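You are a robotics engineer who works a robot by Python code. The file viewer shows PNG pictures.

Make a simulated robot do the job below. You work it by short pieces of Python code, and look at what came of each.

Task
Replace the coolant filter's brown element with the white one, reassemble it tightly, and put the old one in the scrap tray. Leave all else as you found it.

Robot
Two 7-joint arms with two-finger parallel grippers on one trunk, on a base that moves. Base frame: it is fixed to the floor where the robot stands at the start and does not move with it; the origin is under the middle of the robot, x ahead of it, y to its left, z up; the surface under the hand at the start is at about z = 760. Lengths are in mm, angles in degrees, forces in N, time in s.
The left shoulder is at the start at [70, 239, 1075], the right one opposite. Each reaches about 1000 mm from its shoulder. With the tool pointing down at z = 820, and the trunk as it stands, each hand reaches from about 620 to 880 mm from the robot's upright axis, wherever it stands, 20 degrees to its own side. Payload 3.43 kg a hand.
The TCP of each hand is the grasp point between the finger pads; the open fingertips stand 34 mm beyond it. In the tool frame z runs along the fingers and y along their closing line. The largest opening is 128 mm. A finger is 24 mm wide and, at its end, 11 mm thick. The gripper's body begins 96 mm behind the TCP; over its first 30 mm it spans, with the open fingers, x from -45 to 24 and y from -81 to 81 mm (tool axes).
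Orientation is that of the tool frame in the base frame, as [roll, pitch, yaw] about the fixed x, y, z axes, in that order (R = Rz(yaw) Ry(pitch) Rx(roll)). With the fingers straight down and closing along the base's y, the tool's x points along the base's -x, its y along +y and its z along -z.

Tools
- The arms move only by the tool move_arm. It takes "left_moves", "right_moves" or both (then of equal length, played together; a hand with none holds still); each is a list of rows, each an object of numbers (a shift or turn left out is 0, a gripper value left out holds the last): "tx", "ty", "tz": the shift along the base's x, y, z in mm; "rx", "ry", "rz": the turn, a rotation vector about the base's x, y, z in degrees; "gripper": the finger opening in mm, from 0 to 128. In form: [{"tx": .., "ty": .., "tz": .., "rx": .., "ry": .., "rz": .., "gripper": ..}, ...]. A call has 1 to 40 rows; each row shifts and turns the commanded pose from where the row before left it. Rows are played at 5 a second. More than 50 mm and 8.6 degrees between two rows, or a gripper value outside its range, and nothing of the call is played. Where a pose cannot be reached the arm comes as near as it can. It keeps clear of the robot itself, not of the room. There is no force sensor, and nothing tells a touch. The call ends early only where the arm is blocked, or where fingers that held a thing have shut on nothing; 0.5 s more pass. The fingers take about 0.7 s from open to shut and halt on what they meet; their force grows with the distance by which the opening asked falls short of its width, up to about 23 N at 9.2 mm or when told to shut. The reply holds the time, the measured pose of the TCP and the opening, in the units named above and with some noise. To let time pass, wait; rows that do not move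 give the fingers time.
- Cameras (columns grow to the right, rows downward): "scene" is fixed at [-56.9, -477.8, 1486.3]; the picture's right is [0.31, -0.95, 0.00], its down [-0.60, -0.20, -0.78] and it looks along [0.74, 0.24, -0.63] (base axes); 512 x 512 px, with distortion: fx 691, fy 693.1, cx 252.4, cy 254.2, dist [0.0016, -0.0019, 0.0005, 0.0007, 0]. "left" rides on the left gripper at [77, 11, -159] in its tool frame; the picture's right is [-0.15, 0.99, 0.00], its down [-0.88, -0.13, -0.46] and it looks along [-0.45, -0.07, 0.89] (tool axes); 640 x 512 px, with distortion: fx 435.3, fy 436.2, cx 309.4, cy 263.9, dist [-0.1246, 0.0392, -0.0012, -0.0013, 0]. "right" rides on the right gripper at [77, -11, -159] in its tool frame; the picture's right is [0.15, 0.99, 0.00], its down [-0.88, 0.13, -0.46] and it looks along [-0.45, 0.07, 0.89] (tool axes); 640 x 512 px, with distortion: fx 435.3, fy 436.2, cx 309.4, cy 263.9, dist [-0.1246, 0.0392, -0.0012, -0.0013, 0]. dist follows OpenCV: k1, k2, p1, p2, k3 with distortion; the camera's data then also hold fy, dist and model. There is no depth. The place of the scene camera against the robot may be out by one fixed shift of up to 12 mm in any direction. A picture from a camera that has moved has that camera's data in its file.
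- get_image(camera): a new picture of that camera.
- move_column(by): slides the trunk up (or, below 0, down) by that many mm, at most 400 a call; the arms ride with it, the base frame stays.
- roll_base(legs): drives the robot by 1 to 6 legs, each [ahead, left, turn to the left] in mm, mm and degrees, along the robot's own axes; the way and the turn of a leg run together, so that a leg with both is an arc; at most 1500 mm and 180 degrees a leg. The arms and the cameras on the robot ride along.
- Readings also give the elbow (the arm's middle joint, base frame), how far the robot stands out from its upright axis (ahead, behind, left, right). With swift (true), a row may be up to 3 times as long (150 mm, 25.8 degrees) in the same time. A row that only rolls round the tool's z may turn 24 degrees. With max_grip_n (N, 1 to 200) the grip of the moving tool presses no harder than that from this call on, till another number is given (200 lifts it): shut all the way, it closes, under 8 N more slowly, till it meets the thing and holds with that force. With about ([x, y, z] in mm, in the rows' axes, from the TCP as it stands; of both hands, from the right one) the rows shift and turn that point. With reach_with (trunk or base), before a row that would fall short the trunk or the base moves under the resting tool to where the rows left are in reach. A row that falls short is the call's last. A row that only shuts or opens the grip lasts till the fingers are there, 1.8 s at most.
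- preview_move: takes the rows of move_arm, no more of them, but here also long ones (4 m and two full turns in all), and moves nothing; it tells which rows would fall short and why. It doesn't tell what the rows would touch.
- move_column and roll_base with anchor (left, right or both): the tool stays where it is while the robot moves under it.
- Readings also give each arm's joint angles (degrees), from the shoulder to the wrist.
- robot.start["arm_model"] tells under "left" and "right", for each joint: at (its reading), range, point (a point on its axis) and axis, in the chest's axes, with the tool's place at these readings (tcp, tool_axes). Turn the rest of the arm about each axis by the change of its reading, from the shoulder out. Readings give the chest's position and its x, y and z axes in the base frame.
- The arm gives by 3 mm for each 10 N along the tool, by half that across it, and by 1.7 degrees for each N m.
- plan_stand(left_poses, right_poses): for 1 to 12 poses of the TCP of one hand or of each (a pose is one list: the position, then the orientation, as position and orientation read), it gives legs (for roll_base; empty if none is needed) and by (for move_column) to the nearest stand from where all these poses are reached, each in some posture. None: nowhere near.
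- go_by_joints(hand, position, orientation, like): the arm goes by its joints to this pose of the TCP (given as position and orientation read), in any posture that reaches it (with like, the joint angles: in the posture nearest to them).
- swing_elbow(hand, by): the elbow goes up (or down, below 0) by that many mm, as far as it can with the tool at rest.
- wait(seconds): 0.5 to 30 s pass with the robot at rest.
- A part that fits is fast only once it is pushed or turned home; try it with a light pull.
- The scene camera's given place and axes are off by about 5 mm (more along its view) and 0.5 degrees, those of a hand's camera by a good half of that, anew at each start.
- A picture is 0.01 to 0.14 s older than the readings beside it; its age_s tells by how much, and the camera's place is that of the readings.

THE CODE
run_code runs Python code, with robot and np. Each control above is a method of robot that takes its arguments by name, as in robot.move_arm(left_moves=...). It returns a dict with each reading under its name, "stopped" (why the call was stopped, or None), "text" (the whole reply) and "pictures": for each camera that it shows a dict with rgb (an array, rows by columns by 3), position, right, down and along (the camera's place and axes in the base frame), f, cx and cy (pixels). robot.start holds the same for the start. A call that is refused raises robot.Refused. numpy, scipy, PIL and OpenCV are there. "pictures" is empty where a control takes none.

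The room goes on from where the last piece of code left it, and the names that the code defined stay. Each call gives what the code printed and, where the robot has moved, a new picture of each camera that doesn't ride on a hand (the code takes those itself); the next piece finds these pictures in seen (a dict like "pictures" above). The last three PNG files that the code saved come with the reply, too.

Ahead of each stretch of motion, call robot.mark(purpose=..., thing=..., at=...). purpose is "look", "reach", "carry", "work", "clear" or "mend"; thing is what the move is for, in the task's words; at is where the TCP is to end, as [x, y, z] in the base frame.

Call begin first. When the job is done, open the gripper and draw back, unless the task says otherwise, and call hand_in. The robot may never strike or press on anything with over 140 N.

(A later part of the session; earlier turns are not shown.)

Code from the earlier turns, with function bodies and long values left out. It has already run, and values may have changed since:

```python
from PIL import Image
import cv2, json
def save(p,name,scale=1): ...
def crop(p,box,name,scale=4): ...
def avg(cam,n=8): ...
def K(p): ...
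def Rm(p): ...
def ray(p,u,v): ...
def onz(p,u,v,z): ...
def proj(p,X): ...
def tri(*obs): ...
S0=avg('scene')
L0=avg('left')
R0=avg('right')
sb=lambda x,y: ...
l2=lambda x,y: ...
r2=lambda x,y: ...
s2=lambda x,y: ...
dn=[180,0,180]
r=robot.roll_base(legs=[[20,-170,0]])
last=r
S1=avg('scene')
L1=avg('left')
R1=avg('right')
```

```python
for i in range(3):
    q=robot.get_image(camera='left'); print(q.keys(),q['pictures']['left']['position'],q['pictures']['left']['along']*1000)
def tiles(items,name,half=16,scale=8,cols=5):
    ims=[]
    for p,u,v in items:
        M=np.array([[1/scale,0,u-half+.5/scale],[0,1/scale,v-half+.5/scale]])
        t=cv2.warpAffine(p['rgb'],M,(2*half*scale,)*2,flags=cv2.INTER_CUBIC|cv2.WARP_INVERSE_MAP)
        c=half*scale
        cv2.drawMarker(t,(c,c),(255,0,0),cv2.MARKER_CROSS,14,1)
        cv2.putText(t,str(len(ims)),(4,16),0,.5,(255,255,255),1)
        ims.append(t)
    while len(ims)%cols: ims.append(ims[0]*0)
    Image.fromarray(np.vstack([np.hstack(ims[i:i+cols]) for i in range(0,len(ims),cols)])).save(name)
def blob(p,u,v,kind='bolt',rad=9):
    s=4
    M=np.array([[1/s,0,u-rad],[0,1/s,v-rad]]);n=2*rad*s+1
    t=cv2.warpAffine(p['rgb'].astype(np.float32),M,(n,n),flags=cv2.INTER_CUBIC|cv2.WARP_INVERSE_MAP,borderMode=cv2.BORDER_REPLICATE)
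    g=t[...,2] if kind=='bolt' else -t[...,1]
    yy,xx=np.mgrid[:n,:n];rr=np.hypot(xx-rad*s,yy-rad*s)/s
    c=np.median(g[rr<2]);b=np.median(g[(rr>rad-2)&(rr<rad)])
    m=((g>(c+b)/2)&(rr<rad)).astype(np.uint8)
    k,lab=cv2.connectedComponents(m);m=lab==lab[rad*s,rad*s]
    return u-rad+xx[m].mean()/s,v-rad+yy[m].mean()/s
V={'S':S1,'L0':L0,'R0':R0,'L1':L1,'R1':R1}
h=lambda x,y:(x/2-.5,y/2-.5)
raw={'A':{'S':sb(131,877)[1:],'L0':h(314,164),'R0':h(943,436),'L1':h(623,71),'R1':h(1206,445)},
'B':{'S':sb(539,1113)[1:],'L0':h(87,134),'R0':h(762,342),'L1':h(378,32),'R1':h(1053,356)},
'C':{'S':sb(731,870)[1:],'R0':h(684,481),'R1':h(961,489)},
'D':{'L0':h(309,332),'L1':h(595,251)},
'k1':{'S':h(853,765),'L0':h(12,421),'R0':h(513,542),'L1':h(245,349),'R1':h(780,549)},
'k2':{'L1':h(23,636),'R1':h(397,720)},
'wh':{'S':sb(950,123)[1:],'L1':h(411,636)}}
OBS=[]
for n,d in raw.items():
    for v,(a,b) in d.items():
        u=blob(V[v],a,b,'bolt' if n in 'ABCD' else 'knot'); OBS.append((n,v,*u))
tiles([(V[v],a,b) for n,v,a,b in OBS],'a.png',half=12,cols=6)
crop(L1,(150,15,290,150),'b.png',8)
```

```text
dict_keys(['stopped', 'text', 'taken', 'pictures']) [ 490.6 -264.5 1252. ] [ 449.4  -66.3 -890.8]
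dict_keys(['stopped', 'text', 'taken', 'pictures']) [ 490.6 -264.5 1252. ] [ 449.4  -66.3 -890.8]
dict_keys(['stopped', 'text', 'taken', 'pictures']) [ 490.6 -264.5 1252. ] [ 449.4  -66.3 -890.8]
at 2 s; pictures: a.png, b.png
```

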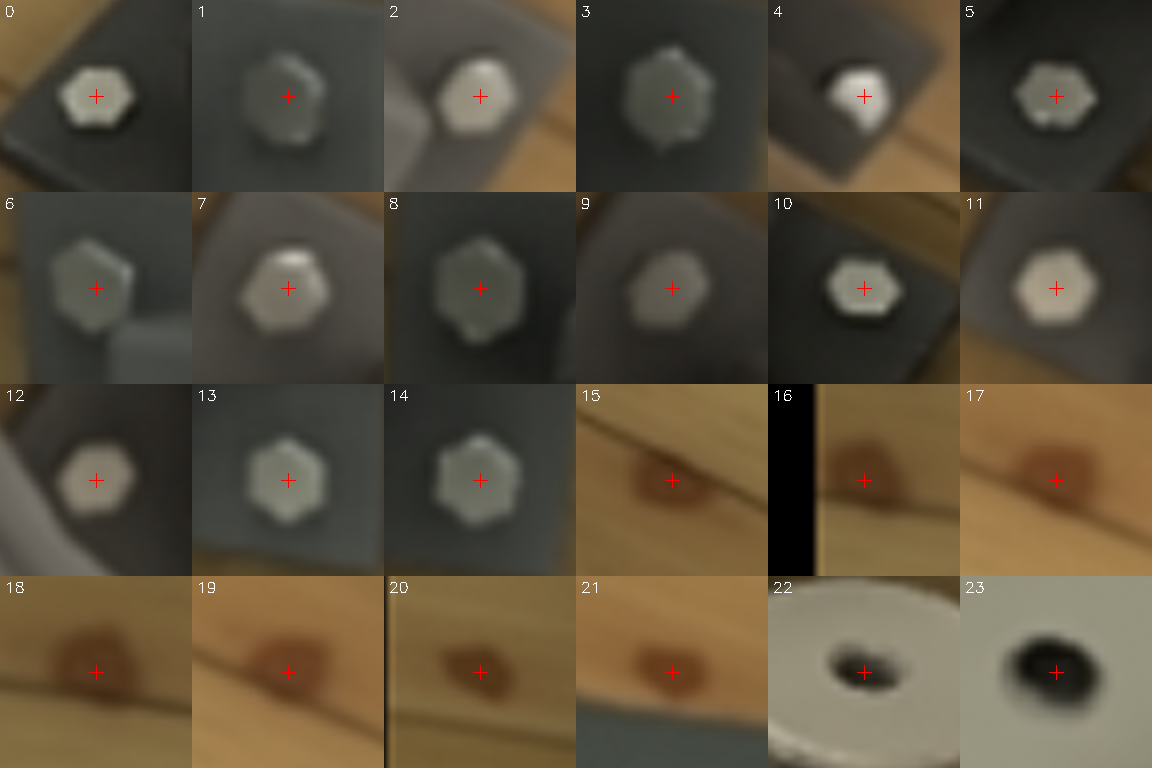

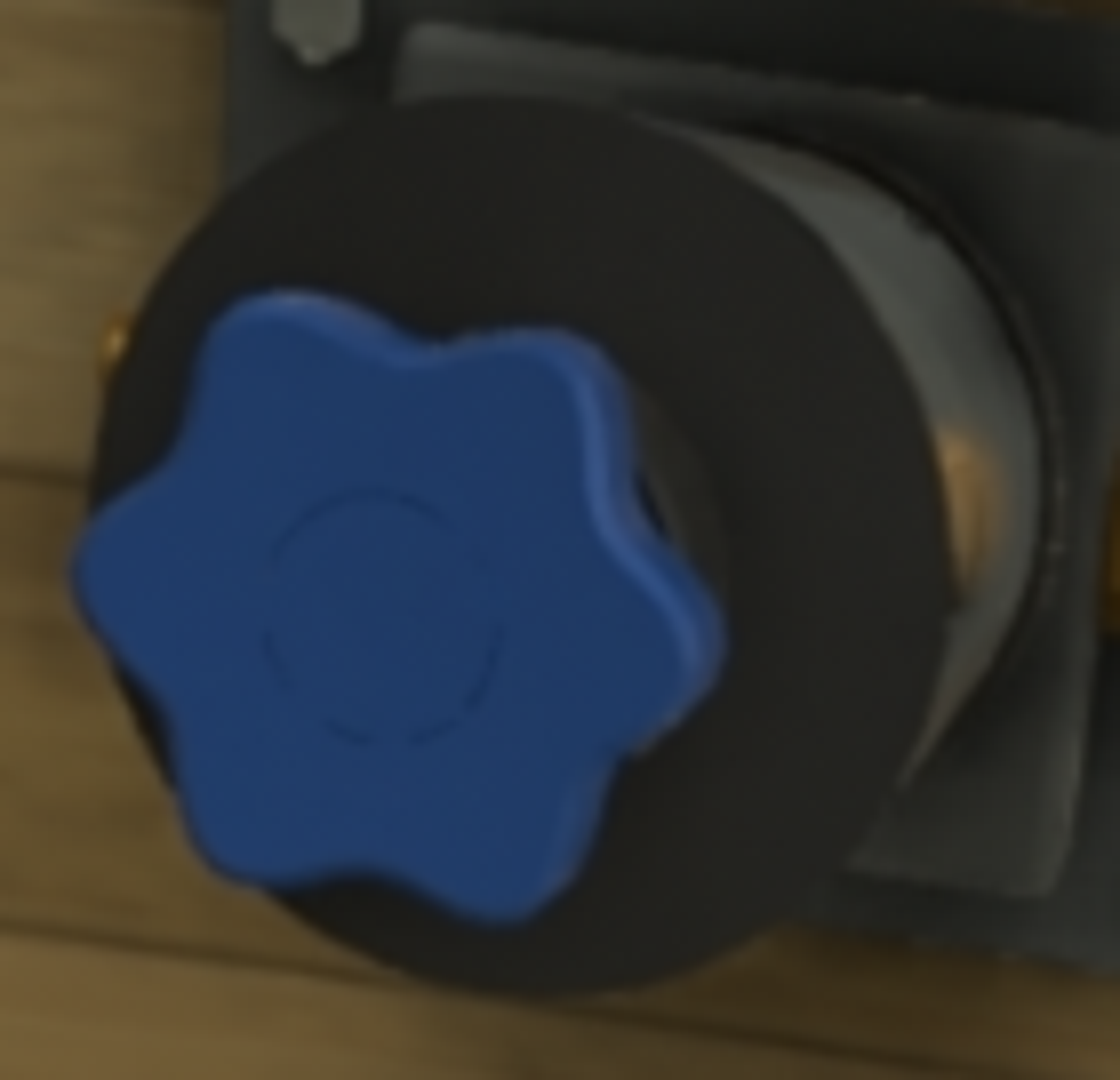

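```python
from scipy.spatial.transform import Rotation as Rot
from scipy.optimize import least_squares
OBS=[list(o)+[.4] for o in OBS]
OBS[1][2]-=.5;OBS[1][3]+=.3;OBS[3][2]-=.4;OBS[3][3]+=.2;OBS[6][2]-=.5;OBS[6][3]-=.3;OBS[4][2]-=.7;OBS[4][3]+=.5;OBS[4][4]=1
OBS[22][3]-=.7;OBS[22][2]+=.2;OBS[23][2]-=.4;OBS[23][3]+=.5
OBS+=[['kn','L1',150+383/8-.5,15+616/8-.5,.4],['kn','S',*sb(460,238)[1:],.5]]
CAM={'S':'scene','L0':'left','L1':'left','R0':'right','R1':'right'}
MOUNT={'left':np.array([77,11,-159.]),'right':np.array([77,-11,-159.])}
def adj(p,d,e=None):
    R=Rm(p); q=dict(p)
    pos=np.array(p['position'])+R.T@d[:3]; Rw=R.T@Rot.from_rotvec(np.radians(d[3:6])).as_matrix()
    if e is not None:
        piv=np.array(p['position'])+177*R[2]; E=Rot.from_rotvec(np.radians(e[3:])).as_matrix()
        pos=piv+E@(pos-piv)+e[:3]; Rw=E@Rw
    q['position']=pos;q['right'],q['down'],q['along']=Rw.T
    return q
# SIFT matches between views of the same camera
sift=cv2.SIFT_create(contrastThreshold=0.01)
def feats(p):
    g=cv2.cvtColor(p['rgb'],cv2.COLOR_RGB2GRAY); return sift.detectAndCompute(g,None)
CIRC=[] # (name, view, pts)
CP={}   # name -> (axis name, z, r)
AX={}
def bundle(verbose=True):
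    global W,PT,DC,COV
    views=list(V); names=sorted({o[0] for o in OBS})
    x0=[];ix={}
    def add(k,v): ix[k]=slice(len(x0),len(x0)+len(v)); x0.extend(v)
    for c in ['scene','left','right']: add(c,[0]*6)
    for v in views: add('v'+v,[0]*6)
    for n in names: add('p'+n,tri(*[(V[o[1]],o[2],o[3]) for o in OBS if o[0]==n])[0])
    for a in AX: add('a'+a,AX[a])
    for c in CP: add('c'+c,CP[c][1:])
    x0=np.array(x0,float)
    UND=[cv2.undistortPointsIter(np.array(pts,float)[:,None],K(V[v]),np.array(V[v]['dist'],float),None,None,(3,100,1e-9))[:,0] for n,v,pts in CIRC]
    byv={v:[o for o in OBS if o[1]==v] for v in views}
    def f(x,out=False):
        W={v:adj(V[v],x[ix[CAM[v]]],x[ix['v'+v]]) for v in views}
        res=[x[ix['scene']]/[8,8,8,.5,.5,.5],x[ix['left']]/[2,2,2.5,.25,.25,.25],x[ix['right']]/[2,2,2.5,.25,.25,.25]]
        for v in views:
            res.append(x[ix['v'+v]]/[.5,.5,.5,.08,.08,.08])
            if byv[v]:
                e=(proj(W[v],[x[ix['p'+o[0]]] for o in byv[v]])-[o[2:4] for o in byv[v]])
                if out: print(v,{o[0]:tuple(np.round(k,1).tolist()) for o,k in zip(byv[v],e) if np.abs(k).max()>.7})
                res.append((e/np.array([o[4] for o in byv[v]])[:,None]).ravel())
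        P=lambda n:x[ix['p'+n]]
        res.append((P('A')+P('C')-P('B')-P('D'))/.1);res.append(np.array([P('A')[2]-P('B')[2],P('A')[2]-P('D')[2],P('k1')[2]-P('k2')[2]])/.1)
        res.append(((P('A')+P('C'))/2-P('kn'))[:2]/.4)
        if 'F' in AX: res.append((x[ix['aF']]-P('kn')[:2])/.5)
        if 'W' in AX: res.append((np.r_[x[ix['aW']],x[ix['cwtop']][0]]-P('wh'))/[.2,.2,1.5])
        for (n,v,pts),u in zip(CIRC,UND):
            d=np.c_[u,np.ones(len(u))]@Rm(W[v]);o=W[v]['position'];z,r=x[ix['c'+n]]
            X=o+d*((z-o[2])/d[:,2])[:,None]
            e=np.linalg.norm(X[:,:2]-x[ix['a'+CP[n][0]]],axis=1)-r
            if out: print(n,v,len(e),'mean %.2f sd %.2f'%(e.mean(),e.std()))
            res.append(e/.4*np.sqrt(4/max(len(e),4)))
        return W if out else np.concatenate(res)
    s=least_squares(f,x0,loss='soft_l1',f_scale=2); x=s.x
    W=f(x,True); sd=np.sqrt(np.diag(np.linalg.pinv(s.jac.T@s.jac)))
    PT={n:x[ix['p'+n]] for n in names};DC={c:x[ix[c]] for c in ['scene','left','right']}
    for a in AX: AX[a]=x[ix['a'+a]]
    for c in CP: CP[c]=(CP[c][0],*x[ix['c'+c]])
    if verbose:
        for k in ix:
            if k[0]!='v': print(k,np.round(x[ix[k]],2).tolist(),'+-',np.round(sd[ix[k]],2).tolist())
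        print('cost',s.cost)
bundle()
```

```text
S {}
L0 {}
R0 {}
L1 {}
R1 {}
scene [-2.1, 8.53, 4.42, -0.23, -0.12, 0.02] +- [3.34, 4.95, 3.56, 0.3, 0.22, 0.18]
left [0.02, 1.27, -2.11, 0.01, 0.1, -0.19] +- [1.69, 1.78, 2.01, 0.12, 0.13, 0.16]
right [0.02, -0.87, 1.34, 0.12, -0.04, -0.03] +- [1.68, 1.77, 1.99, 0.2, 0.18, 0.15]
pA [478.92, -260.42, 764.99] +- [1.95, 1.82, 2.89]
pB [441.58, -379.65, 764.99] +- [1.92, 1.78, 2.89]
pC [530.29, -407.44, 764.99] +- [1.99, 1.78, 2.89]
pD [567.61, -288.21, 764.99] +- [2.04, 1.81, 2.89]
pk1 [593.48, -504.88, 753.75] +- [2.18, 1.94, 3.11]
pk2 [768.64, -743.61, 753.75] +- [3.0, 2.73, 3.12]
pkn [504.56, -333.81, 981.68] +- [1.9, 1.73, 2.61]
pwh [743.22, -417.27, 854.99] +- [2.85, 2.0, 3.32]
cost 4.814616824229247
at 2 s; pictures: none, as the robot has not moved
```

```python
F=PT['kn'][:2]
def side(p,u,v,c):
    # closest approach of a ray to a vertical axis: radius, z
    o,d=ray(p,u,v);t=np.dot(c-o[:2],d[:2])/np.dot(d[:2],d[:2]);X=o+t*d
    return round(float(np.linalg.norm(X[:2]-c)),1),round(float(X[2]),1)
def front(p,u,v,c,r):
    o,d=ray(p,u,v);a=d[:2]@d[:2];b=d[:2]@(o[:2]-c);cc=(o[:2]-c)@(o[:2]-c)-r*r
    t=(-b-np.sqrt(max(b*b-a*cc,0)))/a;return round(float((o+t*d)[2]),1)
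S=W['S'];g=lambda x,y:sb(x,y)[1:]
print('cap',side(S,*g(287,415),F),side(S,*g(619,425),F))
print('neck',side(S,*g(371,380),F),side(S,*g(539,380),F))
print('elem',side(S,*g(335,650),F),side(S,*g(551,650),F))
print('tube',side(S,*g(284,650),F),side(S,*g(603,650),F))
print('ring',side(S,*g(276,790),F),side(S,*g(601,800),F))
print('neck top',front(S,*g(455,385),F,20),'neck bot',front(S,*g(455,459),F,20),'cap front',front(S,*g(450,540),F,41),'ring front',front(S,*g(438,922),F,45),front(S,*g(438,900),F,43))
print('elem top',front(S,*g(445,580),F,28),'elem bot',front(S,*g(440,860),F,28),'red',front(S,*g(447,553),F,20))
print('lobe',front(S,*g(455,315),F,24),front(S,*g(455,357),F,24))
for q in [(75,570),(255,305),(555,362),(690,655),(505,925),(215,870)]:
    X=onz(W['L1'],150+q[0]/8-.5,15+q[1]/8-.5,981)[:2]-F;print(np.linalg.norm(X).round(1),np.degrees(np.arctan2(X[1],X[0])).round(1))
print('white',side(S,*g(855,120),PT['wh'][:2]),side(S,*g(1046,135),PT['wh'][:2]))
R=W['R1']
print('tray',[onz(R,*h(*q),754) for q in [(118,343),(380,452)]],[onz(R,*h(*q),795) for q in [(72,360),(365,480),(280,715)]],tri((W['R0'],218/6-.5,170+410/6-.5),(R,*h(360,480))))
print('bin',[onz(R,*h(*q),754) for q in [(283,168),(337,0)]])
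def circ(c,z,r,n=90):
    a=np.linspace(0,2*np.pi,n,endpoint=False);return np.c_[c[0]+r*np.cos(a),c[1]+r*np.sin(a),np.full(n,z)]
def over(p,box,name,scale,sets):
    im=np.array(Image.fromarray(p['rgb']).crop(box).resize((int((box[2]-box[0])*scale),int((box[3]-box[1])*scale)),Image.BICUBIC))
    cols=[(255,0,0),(0,255,0),(255,255,0),(0,255,255),(255,0,255)]
    for i,X in enumerate(sets):
        X=np.atleast_2d(X)
        for u,v in (proj(p,X) if X.shape[1]==3 else X): cv2.circle(im,(int((u+.5-box[0])*scale),int((v+.5-box[1])*scale)),1,cols[i%5],-1)
    Image.fromarray(im).save(name)
crop(S1,(230,240,350,420),'a.png',7)
```

```text
cap (38.1, 928.1) (38.3, 930.1)
neck (18.9, 938.6) (19.4, 941.1)
elem (26.1, 848.8) (26.6, 852.9)
tube (38.6, 849.3) (39.1, 855.4)
ring (40.6, 797.7) (41.9, 801.0)
neck top 956.3 neck bot 933.7 cap front 929.2 ring front 801.8 807.7
elem top 903.0 elem bot 804.4 red 903.7
lobe 980.4 968.2
23.5 -107.6
23.3 -169.3
22.6 132.9
23.1 73.7
24.2 9.0
23.9 -47.4
white (26.8, 850.9) (27.3, 855.9)
tray [array([ 515.8, -917.6,  754. ]), array([ 562.9, -759.6,  754. ])] [array([ 514.7, -922.1,  795. ]), array([ 563.1, -758. ,  795. ]), array([ 741.4, -813. ,  795. ])] (array([ 564.3, -760.6,  795.8]), [1.0, 1.0])
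bin [array([ 406.8, -817.7,  754. ]), array([ 322.4, -791.2,  754. ])]
at 2 s; pictures: a.png
```

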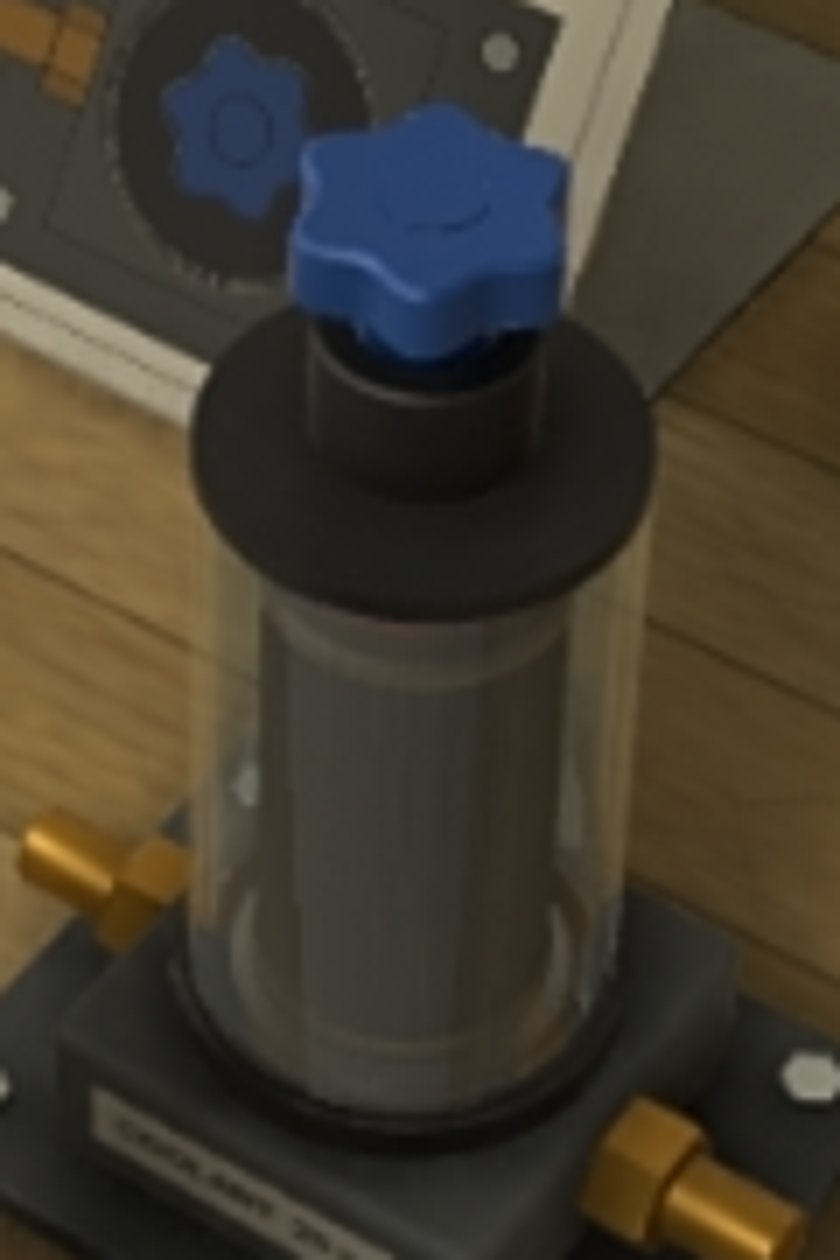

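```python
R_DN=np.diag([-1.,1,-1])
def Rz(a): return Rot.from_euler('z',a,degrees=True).as_matrix()
def meas(r,hd):
    R=Rot.from_euler('xyz',r[hd+'_orientation'],degrees=True).as_matrix();M=R@R_DN.T
    return np.array(r[hd+'_position']),np.degrees(np.arctan2(M[1,0],M[0,0])),np.degrees(R[:2,2])
CMD={'left':np.array([567.8,-275.6,1093.,0.05,128]),'right':np.array([426.3,-634.4,1082.,0.15,128])}
LOG=[]
def mkrows(hd,wps,v=40,w=8,blend=25,n=None):
    P=[CMD[hd].copy()]
    for q in wps: P.append(np.array([P[-1][i] if (i>=len(q) or q[i] is None) else q[i] for i in range(5)],float))
    D=[P[0]]
    for i in range(1,len(P)-1):
        a,b,c=P[i-1:i+2];la=np.linalg.norm((b-a)[:3]);lc=np.linalg.norm((c-b)[:3])
        p=b+(a-b)*min(.5,blend/max(la,1e-6));q=b+(c-b)*min(.5,blend/max(lc,1e-6))
        D+=[(1-t)**2*p+2*t*(1-t)*b+t*t*q for t in np.linspace(0,1,9)]
    D=np.array(D+[P[-1]]);d=np.diff(D,axis=0)
    s=np.r_[0,np.cumsum(np.maximum(np.maximum(np.linalg.norm(d[:,:3],axis=1)/v,np.abs(d[:,3])/w),1e-6))]
    def prof(n): k=np.arange(n);return np.minimum(1,np.minimum(k+1,n-k)/2.5)
    m=1
    while prof(m).sum()<s[-1]: m+=1
    m=max(m,n or 0);pr=prof(m);t=np.r_[0,np.cumsum(pr)]/pr.sum()*s[-1]
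    Q=np.array([np.interp(t,s,D[:,i]) for i in range(5)]).T;rows=[];gl=P[0][4]
    for j,(a,b) in enumerate(zip(Q[:-1],Q[1:])):
        e=b-a;row=dict(tx=float(e[0]),ty=float(e[1]),tz=float(e[2]),rz=float(e[3]))
        if abs(b[4]-gl)>=3 or (j==m-1 and abs(b[4]-gl)>1e-6): row['gripper']=float(np.clip(b[4],0,128));gl=b[4]
        rows.append(row)
    return rows,P[-1]
def rep(r,hds):
    global last; last=r
    for hd in hds:
        p,y,t=meas(r,hd);LOG.append((hd,CMD[hd].copy(),p,y,t,r))
        print('t',r['time'],hd,'cmd',CMD[hd],'err',p-CMD[hd][:3],'yaw err %.1f'%((y-CMD[hd][3]+180)%360-180),'tilt',t,'w',r[hd+'_gripper_width'],'j',r[hd+'_joint angles'])
    if r['stopped']: print('STOPPED',r['stopped'],r['text'])
def go(left=None,right=None,v=40,w=8,blend=25,preview=False,**kw):
    job={k:x for k,x in (('left',left),('right',right)) if x is not None}
    n=max(len(mkrows(k,x,v,w,blend)[0]) for k,x in job.items())
    out={k:mkrows(k,x,v,w,blend,n) for k,x in job.items()}
    args={k+'_moves':o[0] for k,o in out.items()}
    t=robot.preview_move(**args)['text']
    if preview: print(n,t);return
    if 'fall short' in t: raise Exception(t)
    r=robot.move_arm(**args,**kw)
    for k,o in out.items(): CMD[k]=o[1]
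    rep(r,job)
    if r['stopped']: raise Exception('stopped')
    return r
def grip(hd,wd,**kw):
    r=robot.move_arm(**{hd+'_moves':[dict(gripper=wd)]},**kw);CMD[hd][4]=wd;rep(r,[hd]);return r
go(left=[(504.6,-333.8,1035,-48,80)],preview=True)
d=dict(tx=504.6-567.8,ty=-333.8+275.6,tz=-97,rz=-48)
print(robot.preview_move(left_moves=[d]+[dict(rz=-5)]*20)['text'])
print(robot.preview_move(left_moves=[d]+[dict(rz=10)]*38)['text'])
```

```text
8 every row is in reach
left hand would fall short: row 10, 11, 12, 13, 14, 15, 16, 17, 18, 19, 20, 21 (row 10: joint 7 at its end (1 is at the shoulder); short by 2.0 mm and 3.0 degrees; another posture of the arm reaches the last pose; with reach_with the robot looks for a place from which the rows are in reach)
left hand would fall short: row 35, 36, 37, 38, 39 (row 35: the arm would meet the robot's body; short by 0.0 mm and 4.0 degrees; another posture of the arm reaches the last pose; with reach_with the robot looks for a place from which the rows are in reach)
at 2 s; pictures: scene
```

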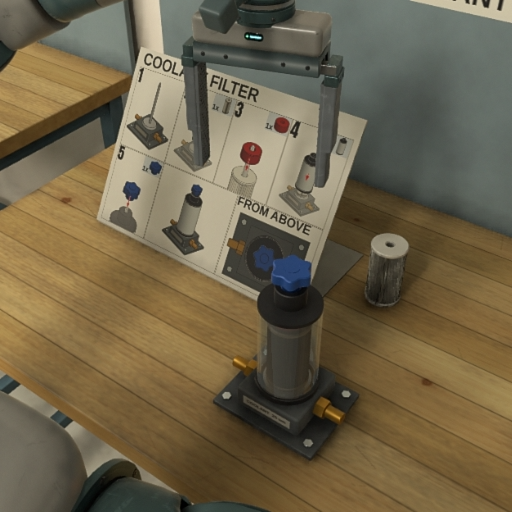

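```python
robot.mark(purpose="reach",thing="blue knob of the coolant filter",at=[504.6,-333.8,996])
go(left=[(506,-332.5,1060,-44,80),(504.6,-333.8,1030,-48,72)])
S2=avg('scene');L2=avg('left');R2=avg('right')
save(L2,'left.png',2);save(R2,'right.png',2)
print(L2['position'],R2['position'],R1['position'],R2['along']*1000,R1['along']*1000)
```

```text
t 5.1 left cmd [ 504.6 -333.8 1030.   -48.    72. ] err [-0.8 -0.5  1.5] yaw err -0.2 tilt [0.  0.3] w 72.3 j [108.3, -5.0, -81.1, 86.2, -72.3, 98.2, -134.2]
[ 460.2 -269.9 1189.6] [ 349.5 -645.5 1240.2] [ 349.4 -645.4 1241.1] [ 447.5   69.3 -891.6] [ 450.    69.2 -890.4]
at 5 s; pictures: scene, left.png, right.png
```

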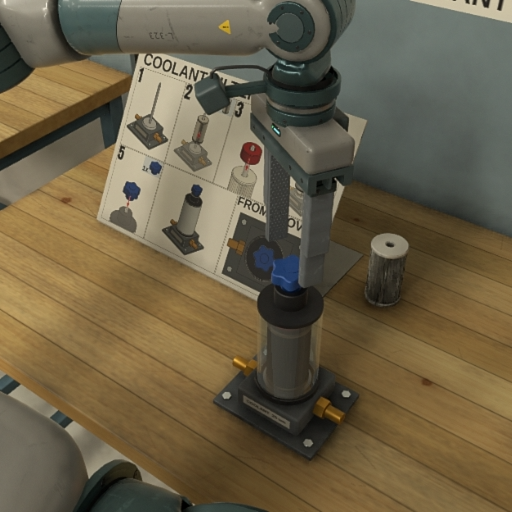

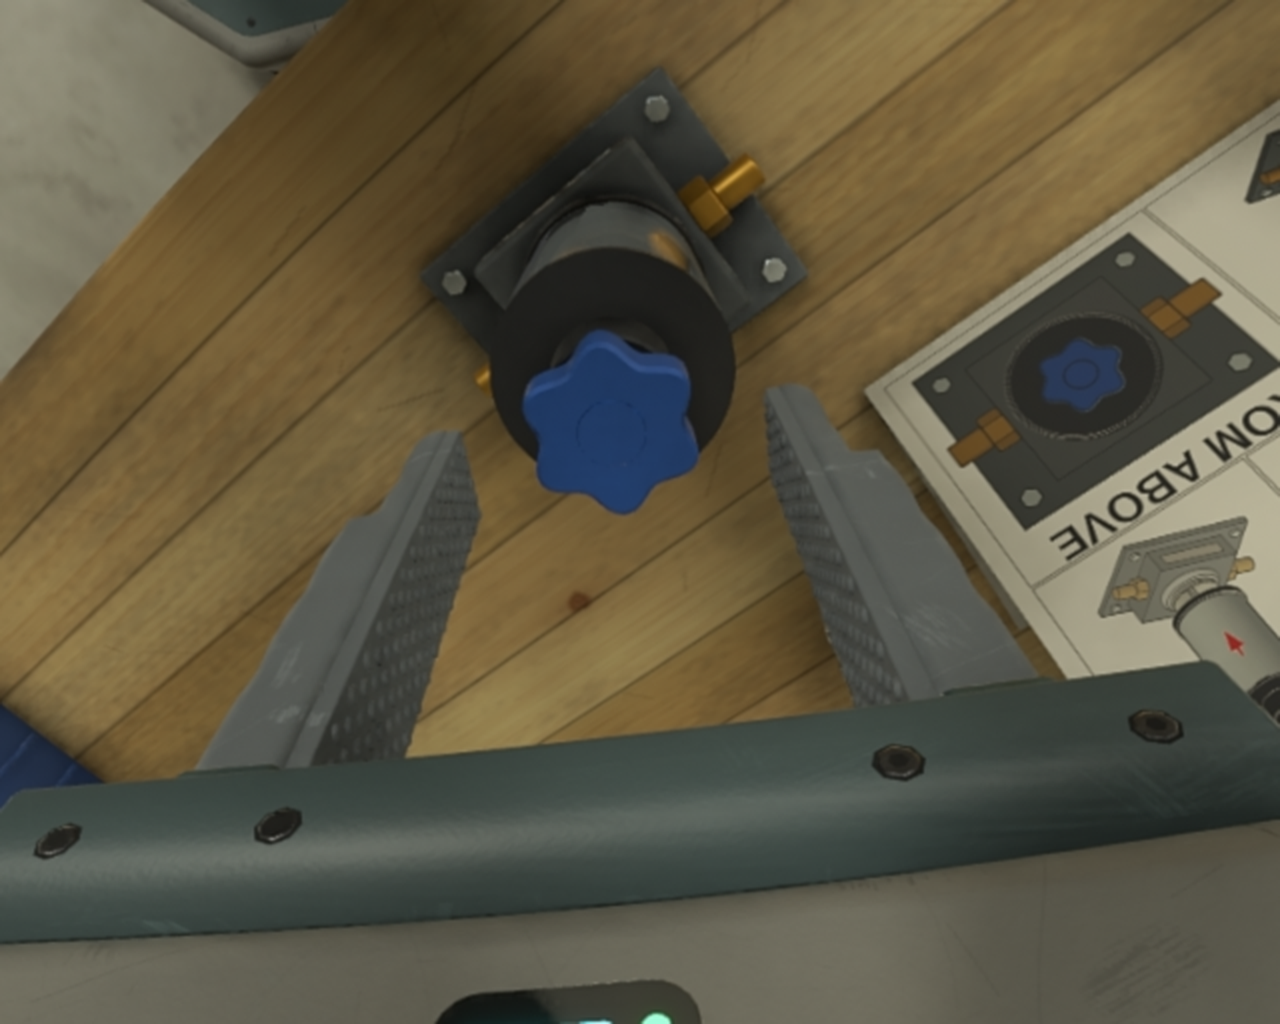

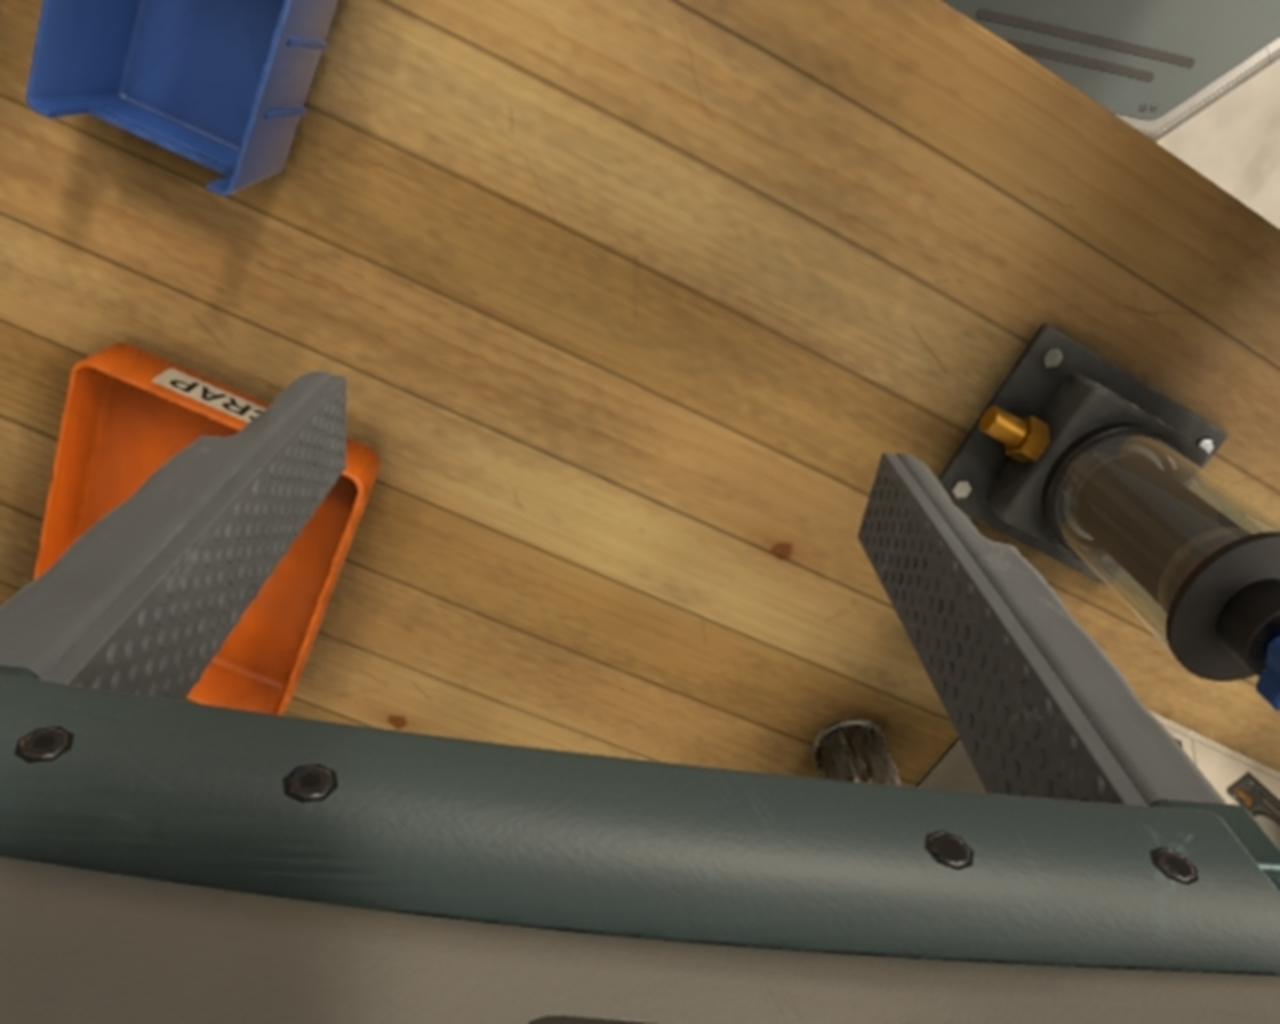

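```python
def addview(name,cam,p,pts,rad=10):
    V[name]=p;CAM[name]=cam;q=adj(p,DC[cam]);it=[]
    for n in pts:
        u0=proj(q,PT[n])[0];u=blob(p,*u0,'knot' if n[0]=='k' else 'bolt',rad);u=blob(p,*u,'knot' if n[0]=='k' else 'bolt',rad)
        OBS.append([n,name,*u,.45]);it.append((p,*u));print(n,np.array(u)-u0)
    return it
it=addview('L2','left',L2,['A','B','D','k1'])
for n,d in {'c1':{'L1':h(628,431),'L2':h(941,385),'R0':h(829,702),'S':g(146,243)},'c2':{'L1':h(802,460),'L2':h(1125,259),'L0':h(525,526),'S':g(146,243)},'c3':{'L1':h(806,573),'L2':h(1240,361),'L0':h(506,641),'S':g(219,10)},'c4':{'L1':h(617,544),'L2':h(1031,497),'S':g(506,137)}}.items():
    for v,u in d.items():
        if n=='c1' and v=='S': continue
        u=blob(V[v],*u,'bolt',5 if v=='S' else 7);OBS.append([n,v,*u,.3]);it.append((V[v],*u))
tiles(it,'a.png',half=12,cols=6)
crop(L2,(190,150,430,290),'b.png',6)
tiles([(L1,175,245),(L1,450,210),(R1,165,210),(R1,440,250)],'c.png',half=35,scale=8,cols=2)
```

```text
A [-2.5  0.2]
B [-2.5  0.5]
D [-2.8  0.4]
k1 [-2.   0.1]
at 5 s; pictures: a.png, b.png, c.png
```

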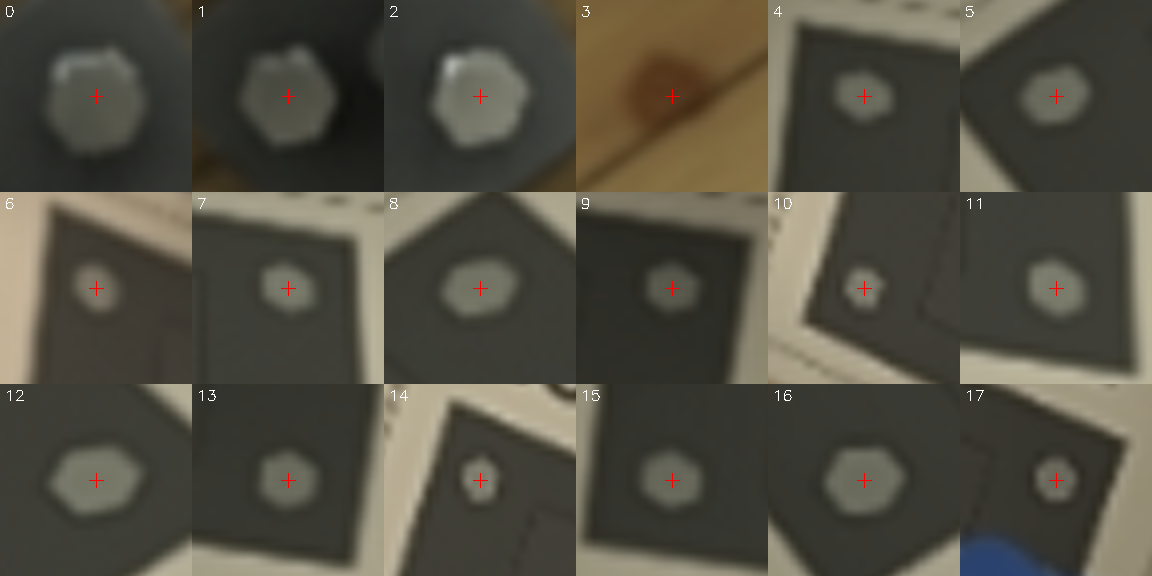

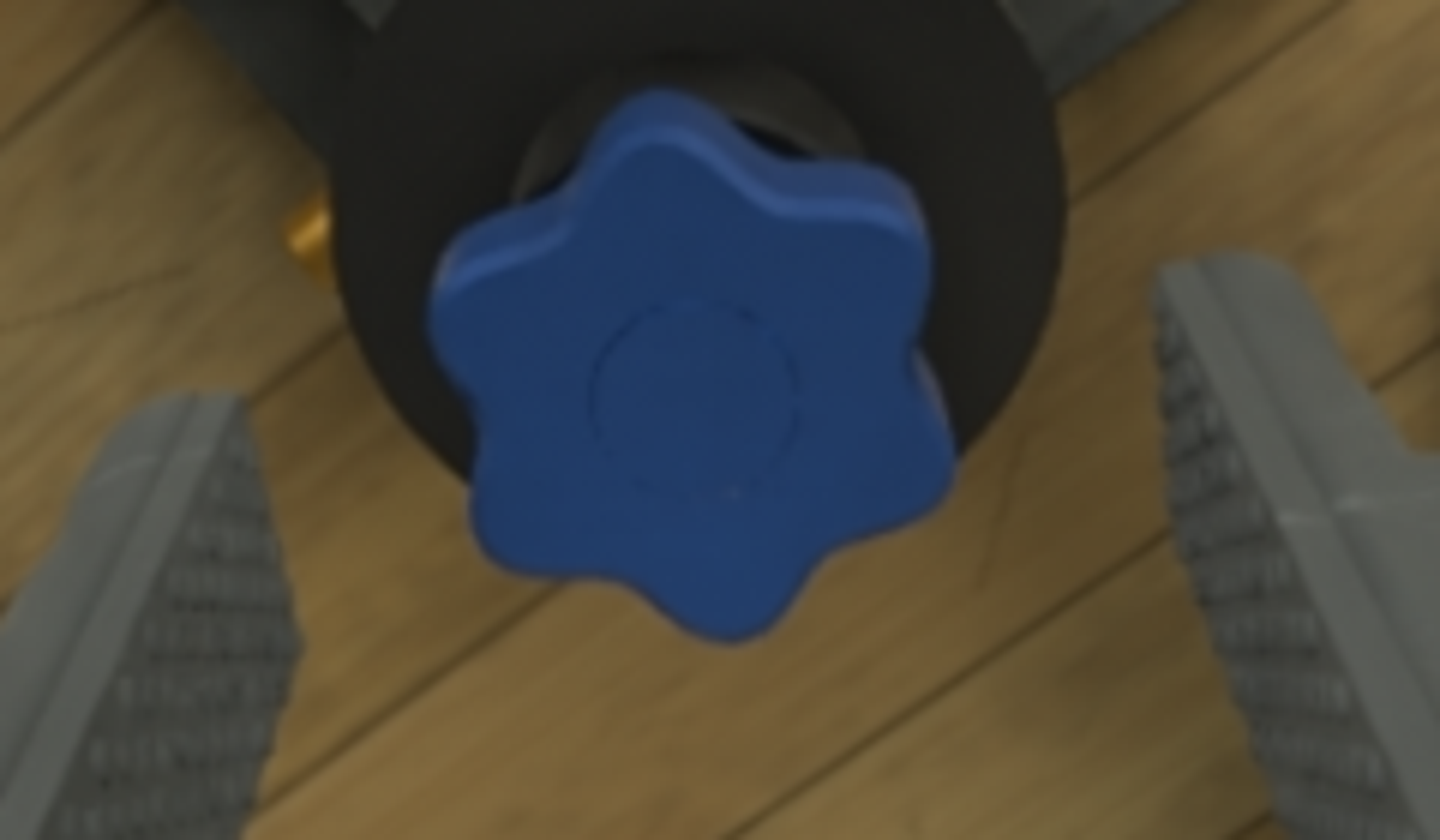

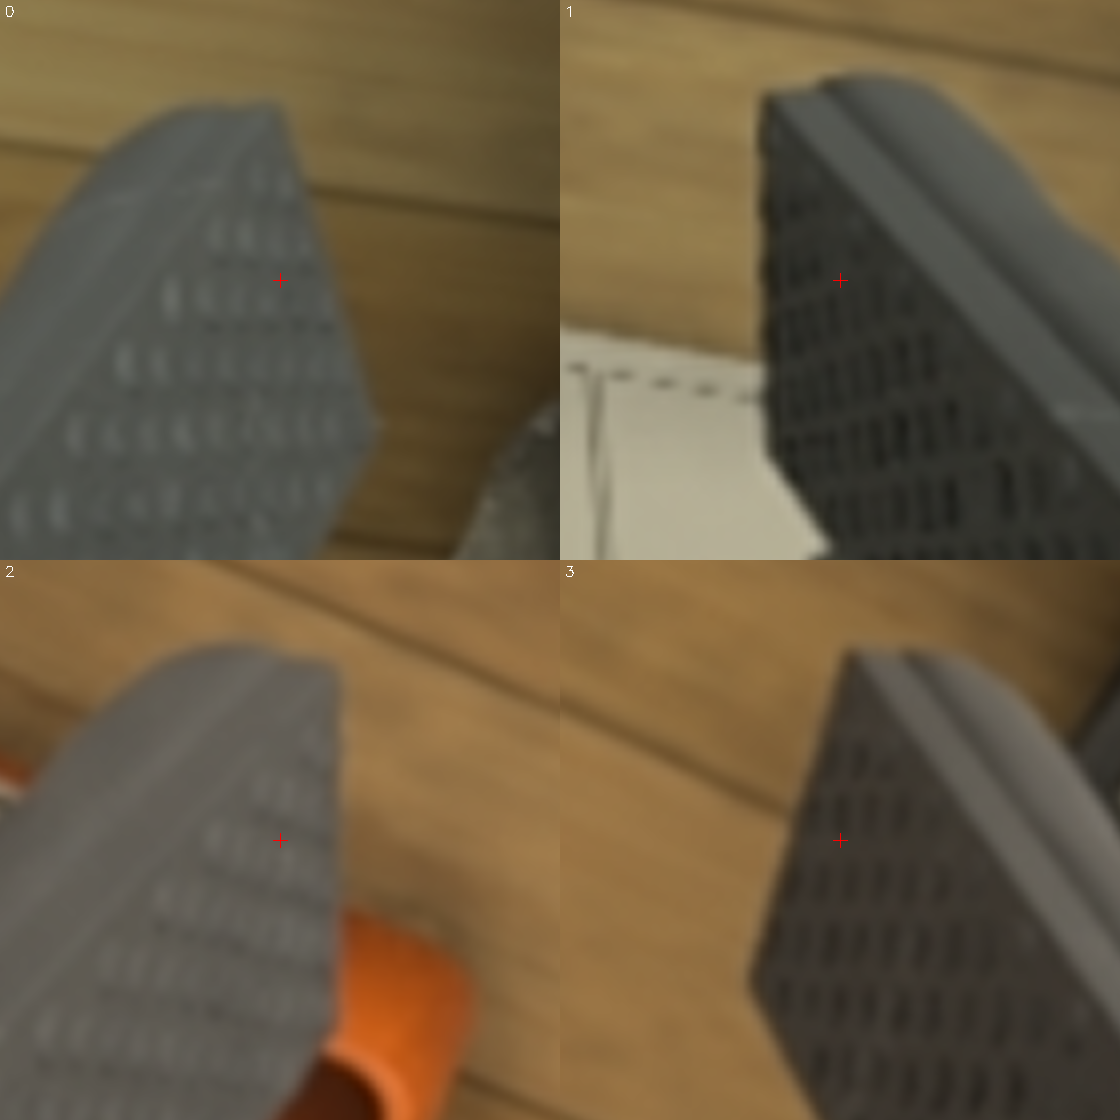

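```python
def toolcam(hd):
    s=1 if hd=='left' else -1;a=np.radians(8.45)*s;b=np.radians(27.0)
    q=dict(L1);q['position']=np.array([77,11.3*s,-159.]);q['right']=np.array([-np.sin(a),np.cos(a),0]);q['along']=np.array([-np.sin(b)*np.cos(a),-np.sin(b)*np.sin(a),np.cos(b)]);q['down']=np.cross(q['along'],q['right']);return q
TC={k:toolcam(k) for k in ('left','right')}
b6=lambda x,y:(190+x/6-.5,150+y/6-.5)
TIP=[('left',128.1,[(174.9,222.75),(187.5,263.5),(439.9,186.5),(440.75,232)]),('left',72.3,[b6(243,394),b6(302,650),b6(1155,264),b6(1172,535)]),('right',128.1,[(172.6,188),(172.25,233.5),(440.9,226.25),(428.6,267.75)])]
for hd,wd,us in TIP: print(hd,[onz(TC[hd],*u,34) for u in us])
OBS.append(['kn','L2',*b6(694,400),.3])
def bundle(verbose=True):
    global W,PT,DC,COV
    views=list(V); names=sorted({o[0] for o in OBS})
    x0=[];ix={}
    def add(k,v): ix[k]=slice(len(x0),len(x0)+len(v)); x0.extend(v)
    for c in ['scene','left','right']: add(c,DC[c])
    add('tip',[12,0,34])
    for v in views: add('v'+v,[0]*6)
    for n in names: add('p'+n,PT[n] if n in PT else tri(*[(V[o[1]],o[2],o[3]) for o in OBS if o[0]==n])[0])
    for a in AX: add('a'+a,AX[a])
    for c in CP: add('c'+c,CP[c][1:])
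    x0=np.array(x0,float)
    UND=[cv2.undistortPointsIter(np.array(pts,float)[:,None],K(V[v]),np.array(V[v]['dist'],float),None,None,(3,100,1e-9))[:,0] for n,v,pts in CIRC]
    byv={v:[o for o in OBS if o[1]==v] for v in views}
    def f(x,out=False):
        W={v:adj(V[v],x[ix[CAM[v]]],x[ix['v'+v]]) for v in views}
        res=[x[ix['scene']]/[8,8,8,.5,.5,.5],x[ix['left']]/[2,2,2.5,.25,.25,.25],x[ix['right']]/[2,2,2.5,.25,.25,.25]]
        tp=x[ix['tip']];res.append((tp-[12,0,34])/[1,.3,.7])
        for hd,wd,us in TIP:
            y=wd/2+tp[1];e=proj(adj(TC[hd],x[ix[hd]]),[[tp[0],-y,tp[2]],[-tp[0],-y,tp[2]],[tp[0],y,tp[2]],[-tp[0],y,tp[2]]])-us
            if out and verbose: print('tip',hd,e.ravel())
            res.append(e.ravel()/.7)
        for v in views:
            res.append(x[ix['v'+v]]/[.5,.5,.5,.1,.1,.1])
            if byv[v]:
                e=(proj(W[v],[x[ix['p'+o[0]]] for o in byv[v]])-[o[2:4] for o in byv[v]])
                if out and np.abs(e).max()>.8: print(v,{o[0]:tuple(np.round(k,1).tolist()) for o,k in zip(byv[v],e) if np.abs(k).max()>.8})
                res.append((e/np.array([o[4] for o in byv[v]])[:,None]).ravel())
        P=lambda n:x[ix['p'+n]]
        res.append((P('A')+P('C')-P('B')-P('D'))/.1);res.append(np.array([P('A')[2]-P('B')[2],P('A')[2]-P('D')[2],P('k1')[2]-P('k2')[2]])/.1)
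        res.append(((P('A')+P('C'))/2-P('kn'))[:2]/.4)
        if 'rod' in names: res.append(((P('A')+P('C'))/2-P('rod'))[:2]/.2)
        if 'F' in AX: res.append((x[ix['aF']]-P('kn')[:2])/.5)
        if 'W' in AX: res.append((np.r_[x[ix['aW']],x[ix['cwtop']][0]]-P('wh'))/[.2,.2,1.5])
        for (n,v,pts),u in zip(CIRC,UND):
            d=np.c_[u,np.ones(len(u))]@Rm(W[v]);o=W[v]['position'];z,r=x[ix['c'+n]]
            X=o+d*((z-o[2])/d[:,2])[:,None]
            e=np.linalg.norm(X[:,:2]-x[ix['a'+CP[n][0]]],axis=1)-r
            if out: print(n,v,len(e),'mean %.2f sd %.2f'%(e.mean(),e.std()))
            res.append(e/.4*np.sqrt(4/max(len(e),4)))
        return W if out else np.concatenate(res)
    s=least_squares(f,x0,loss='soft_l1',f_scale=2,max_nfev=15); x=s.x
    W=f(x,True); sd=np.sqrt(np.diag(np.linalg.pinv(s.jac.T@s.jac)))
    PT={n:x[ix['p'+n]] for n in names};DC={c:x[ix[c]] for c in ['scene','left','right']}
    for a in AX: AX[a]=x[ix['a'+a]]
    for c in CP: CP[c]=(CP[c][0],*x[ix['c'+c]])
    if verbose:
        for k in ix:
            if k[0]!='v' and k[:2] not in('pc','pB','pC','pD'): print(k,np.round(x[ix[k]],2).tolist(),'+-',np.round(sd[ix[k]],2).tolist())
        print('cost',s.cost)
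bundle()
print('knob in tool',onz(adj(TC['left'],DC['left']),*b6(694,400),1030.5-PT['kn'][2]))
```

```text
left [array([ 11.1, -63.8,  34. ]), array([-11.1, -63.6,  34. ]), array([10.5, 62.5, 34. ]), array([-12.5,  62.5,  34. ])]
left [array([ 10.8, -36.5,  34. ]), array([-11.9, -36.7,  34. ]), array([10.9, 35.4, 34. ]), array([-12.1,  35.1,  34. ])]
right [array([  9.3, -65.3,  34. ]), array([-13.7, -65.2,  34. ]), array([ 9.2, 63. , 34. ]), array([-13.6,  63. ,  34. ])]
tip left [ 0.3 -0.   0.1  0.9 -0.1  0.1 -0.3 -0.5]
tip left [ 0.2 -0.4  0.4 -0.4 -0.4  0.7  0.  -0. ]
tip right [ 0.  -0.1 -0.2 -0.1  0.3 -0.2 -0.   0.4]
S {'c4': (1.4, 2.0)}
L1 {'c4': (-0.1, 1.1)}
scene [-3.02, 9.47, 2.68, -0.09, -0.16, 0.0] +- [2.43, 3.64, 2.49, 0.23, 0.17, 0.15]
left [0.26, -0.29, -5.34, -0.05, 0.1, -0.26] +- [0.4, 0.5, 1.18, 0.1, 0.1, 0.09]
right [1.41, -1.2, -2.15, 0.12, 0.01, -0.04] +- [0.66, 0.63, 1.1, 0.14, 0.15, 0.1]
tip [11.6, 0.49, 33.83] +- [0.12, 0.27, 0.67]
pA [476.21, -259.78, 769.32] +- [0.62, 0.54, 1.8]
pk1 [590.71, -503.44, 757.89] +- [0.87, 0.84, 1.94]
pk2 [765.67, -741.37, 757.89] +- [1.62, 1.58, 1.95]
pkn [501.66, -333.12, 985.09] +- [0.54, 0.53, 1.71]
pwh [739.69, -415.84, 859.29] +- [1.48, 0.85, 2.09]
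cost 35.83811328538546
knob in tool [ 1.3 -1.6 45.4]
at 5 s; pictures: none, as the robot has not moved
```

```python
robot.mark(purpose="reach",thing="blue knob of the coolant filter",at=[502.2,-333.5,998])
go(left=[(502.2,-333.5,1018,-48,68),(502.2,-333.5,998,-48,60)],v=20)
grip('left',0)
L3=avg('left');S3=avg('scene')
crop(L3,(170,130,450,400),'a.png',4);crop(S3,(230,200,360,340),'b.png',7)
```

```text
t 6.6 left cmd [ 502.2 -333.5  998.   -48.    60. ] err [-0.9  0.9  1.4] yaw err -0.1 tilt [-0.1  0. ] w 58.8 j [105.7, -4.4, -82.8, 89.2, -74.5, 95.9, -132.7]
t 7.6 left cmd [ 502.2 -333.5  998.   -48.     0. ] err [-1.3  0.5  1.8] yaw err -0.1 tilt [-0.3  0. ] w 40.3 j [105.7, -4.4, -82.7, 89.2, -74.4, 95.9, -132.7]
at 8 s; pictures: scene, a.png, b.png
```

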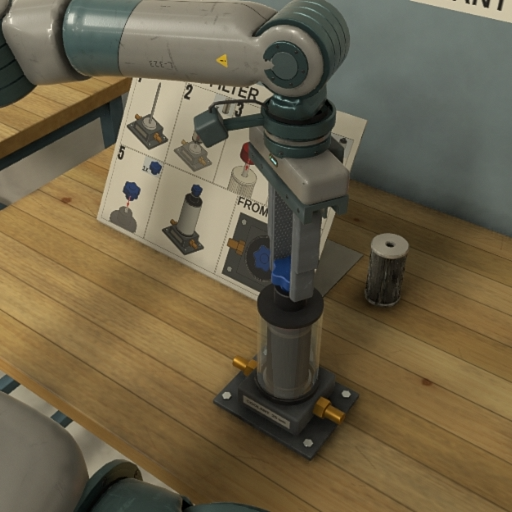

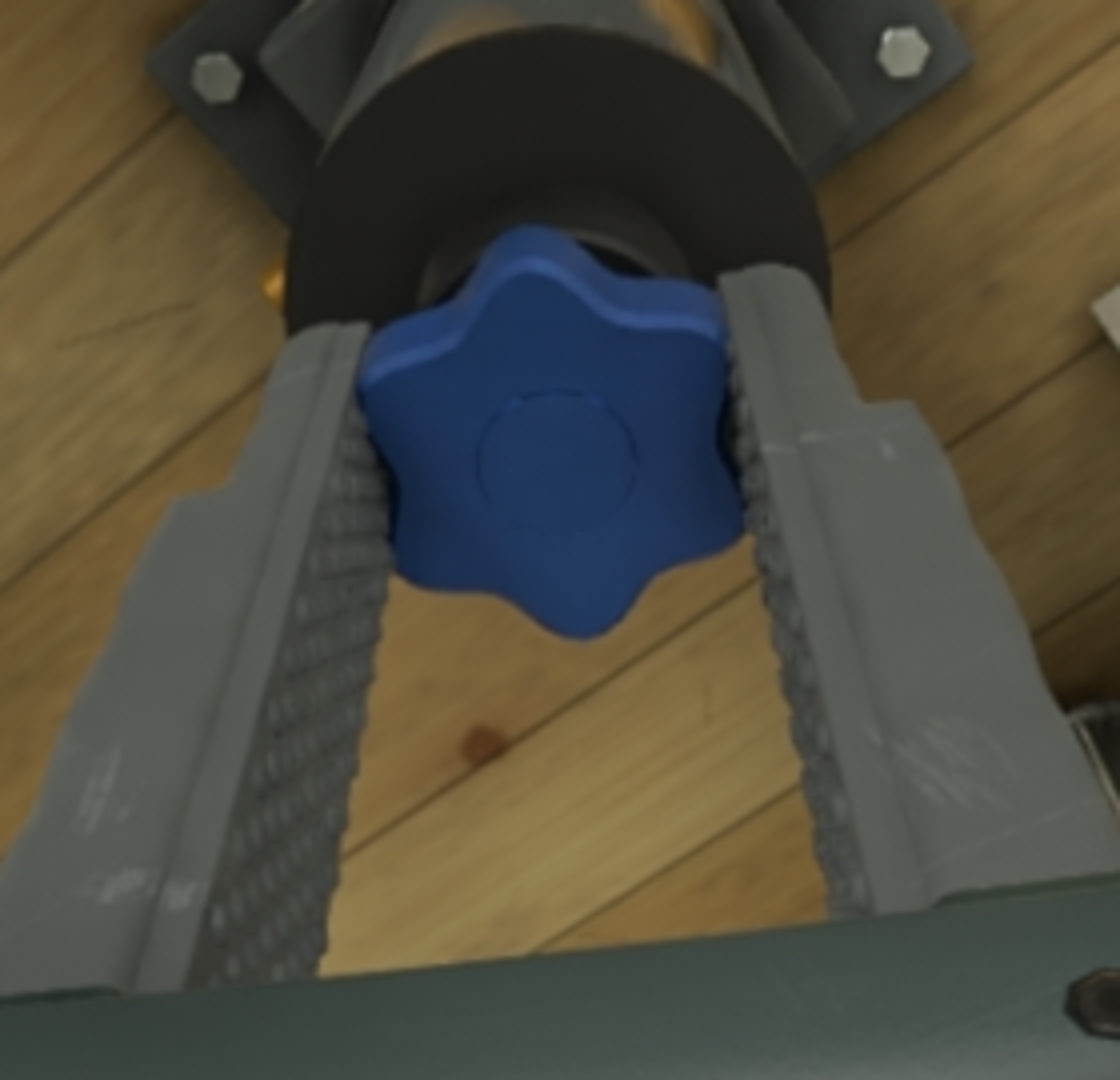

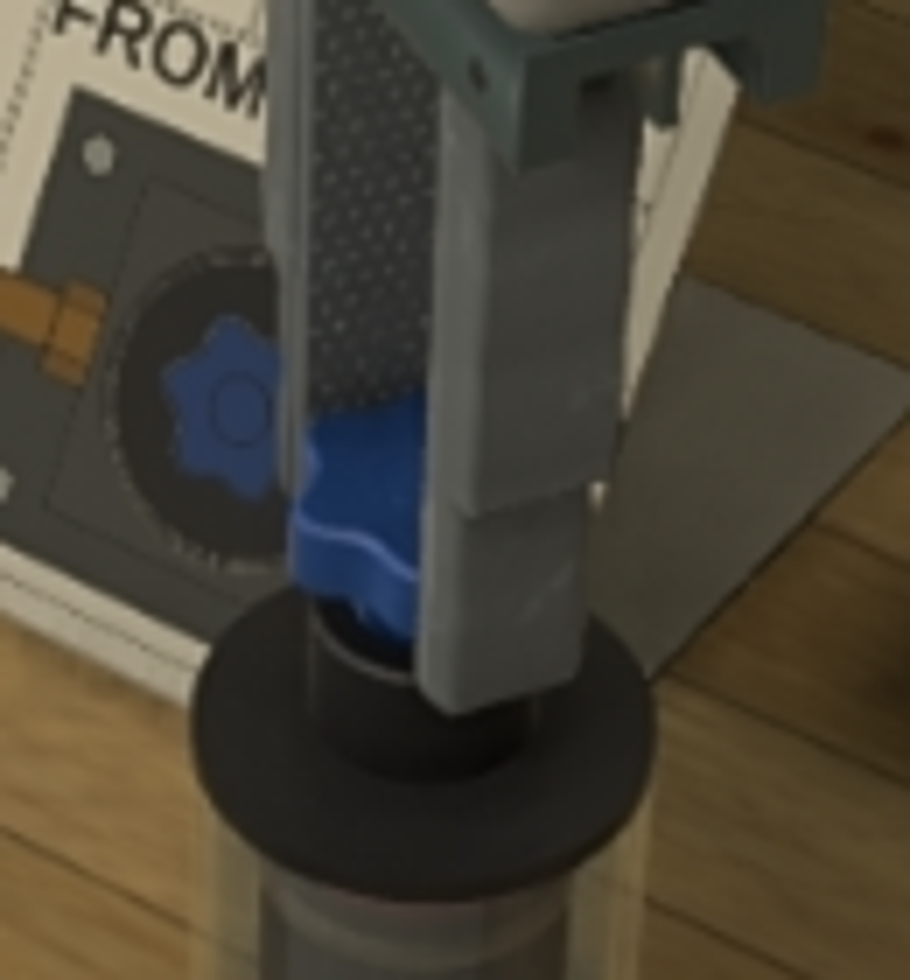

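```python
robot.mark(purpose="work",thing="blue knob of the coolant filter",at=[502.2,-333.5,1000])
go(left=[(502.2,-333.5,998.8,72)],w=8.4)
L4=avg('left');S4=avg('scene')
crop(L4,(170,130,450,400),'a.png',4);crop(S4,(230,200,360,340),'b.png',7);save(L4,'left.png',2)
```

```text
t 11.3 left cmd [ 502.2 -333.5  998.8   72.     0. ] err [ 0.2 -0.5  1. ] yaw err -0.1 tilt [ 0.1 -0.1] w 40.3 j [115.9, -4.2, -94.9, 89.2, -64.1, 83.8, -17.1]
at 11 s; pictures: scene, a.png, b.png, left.png
```

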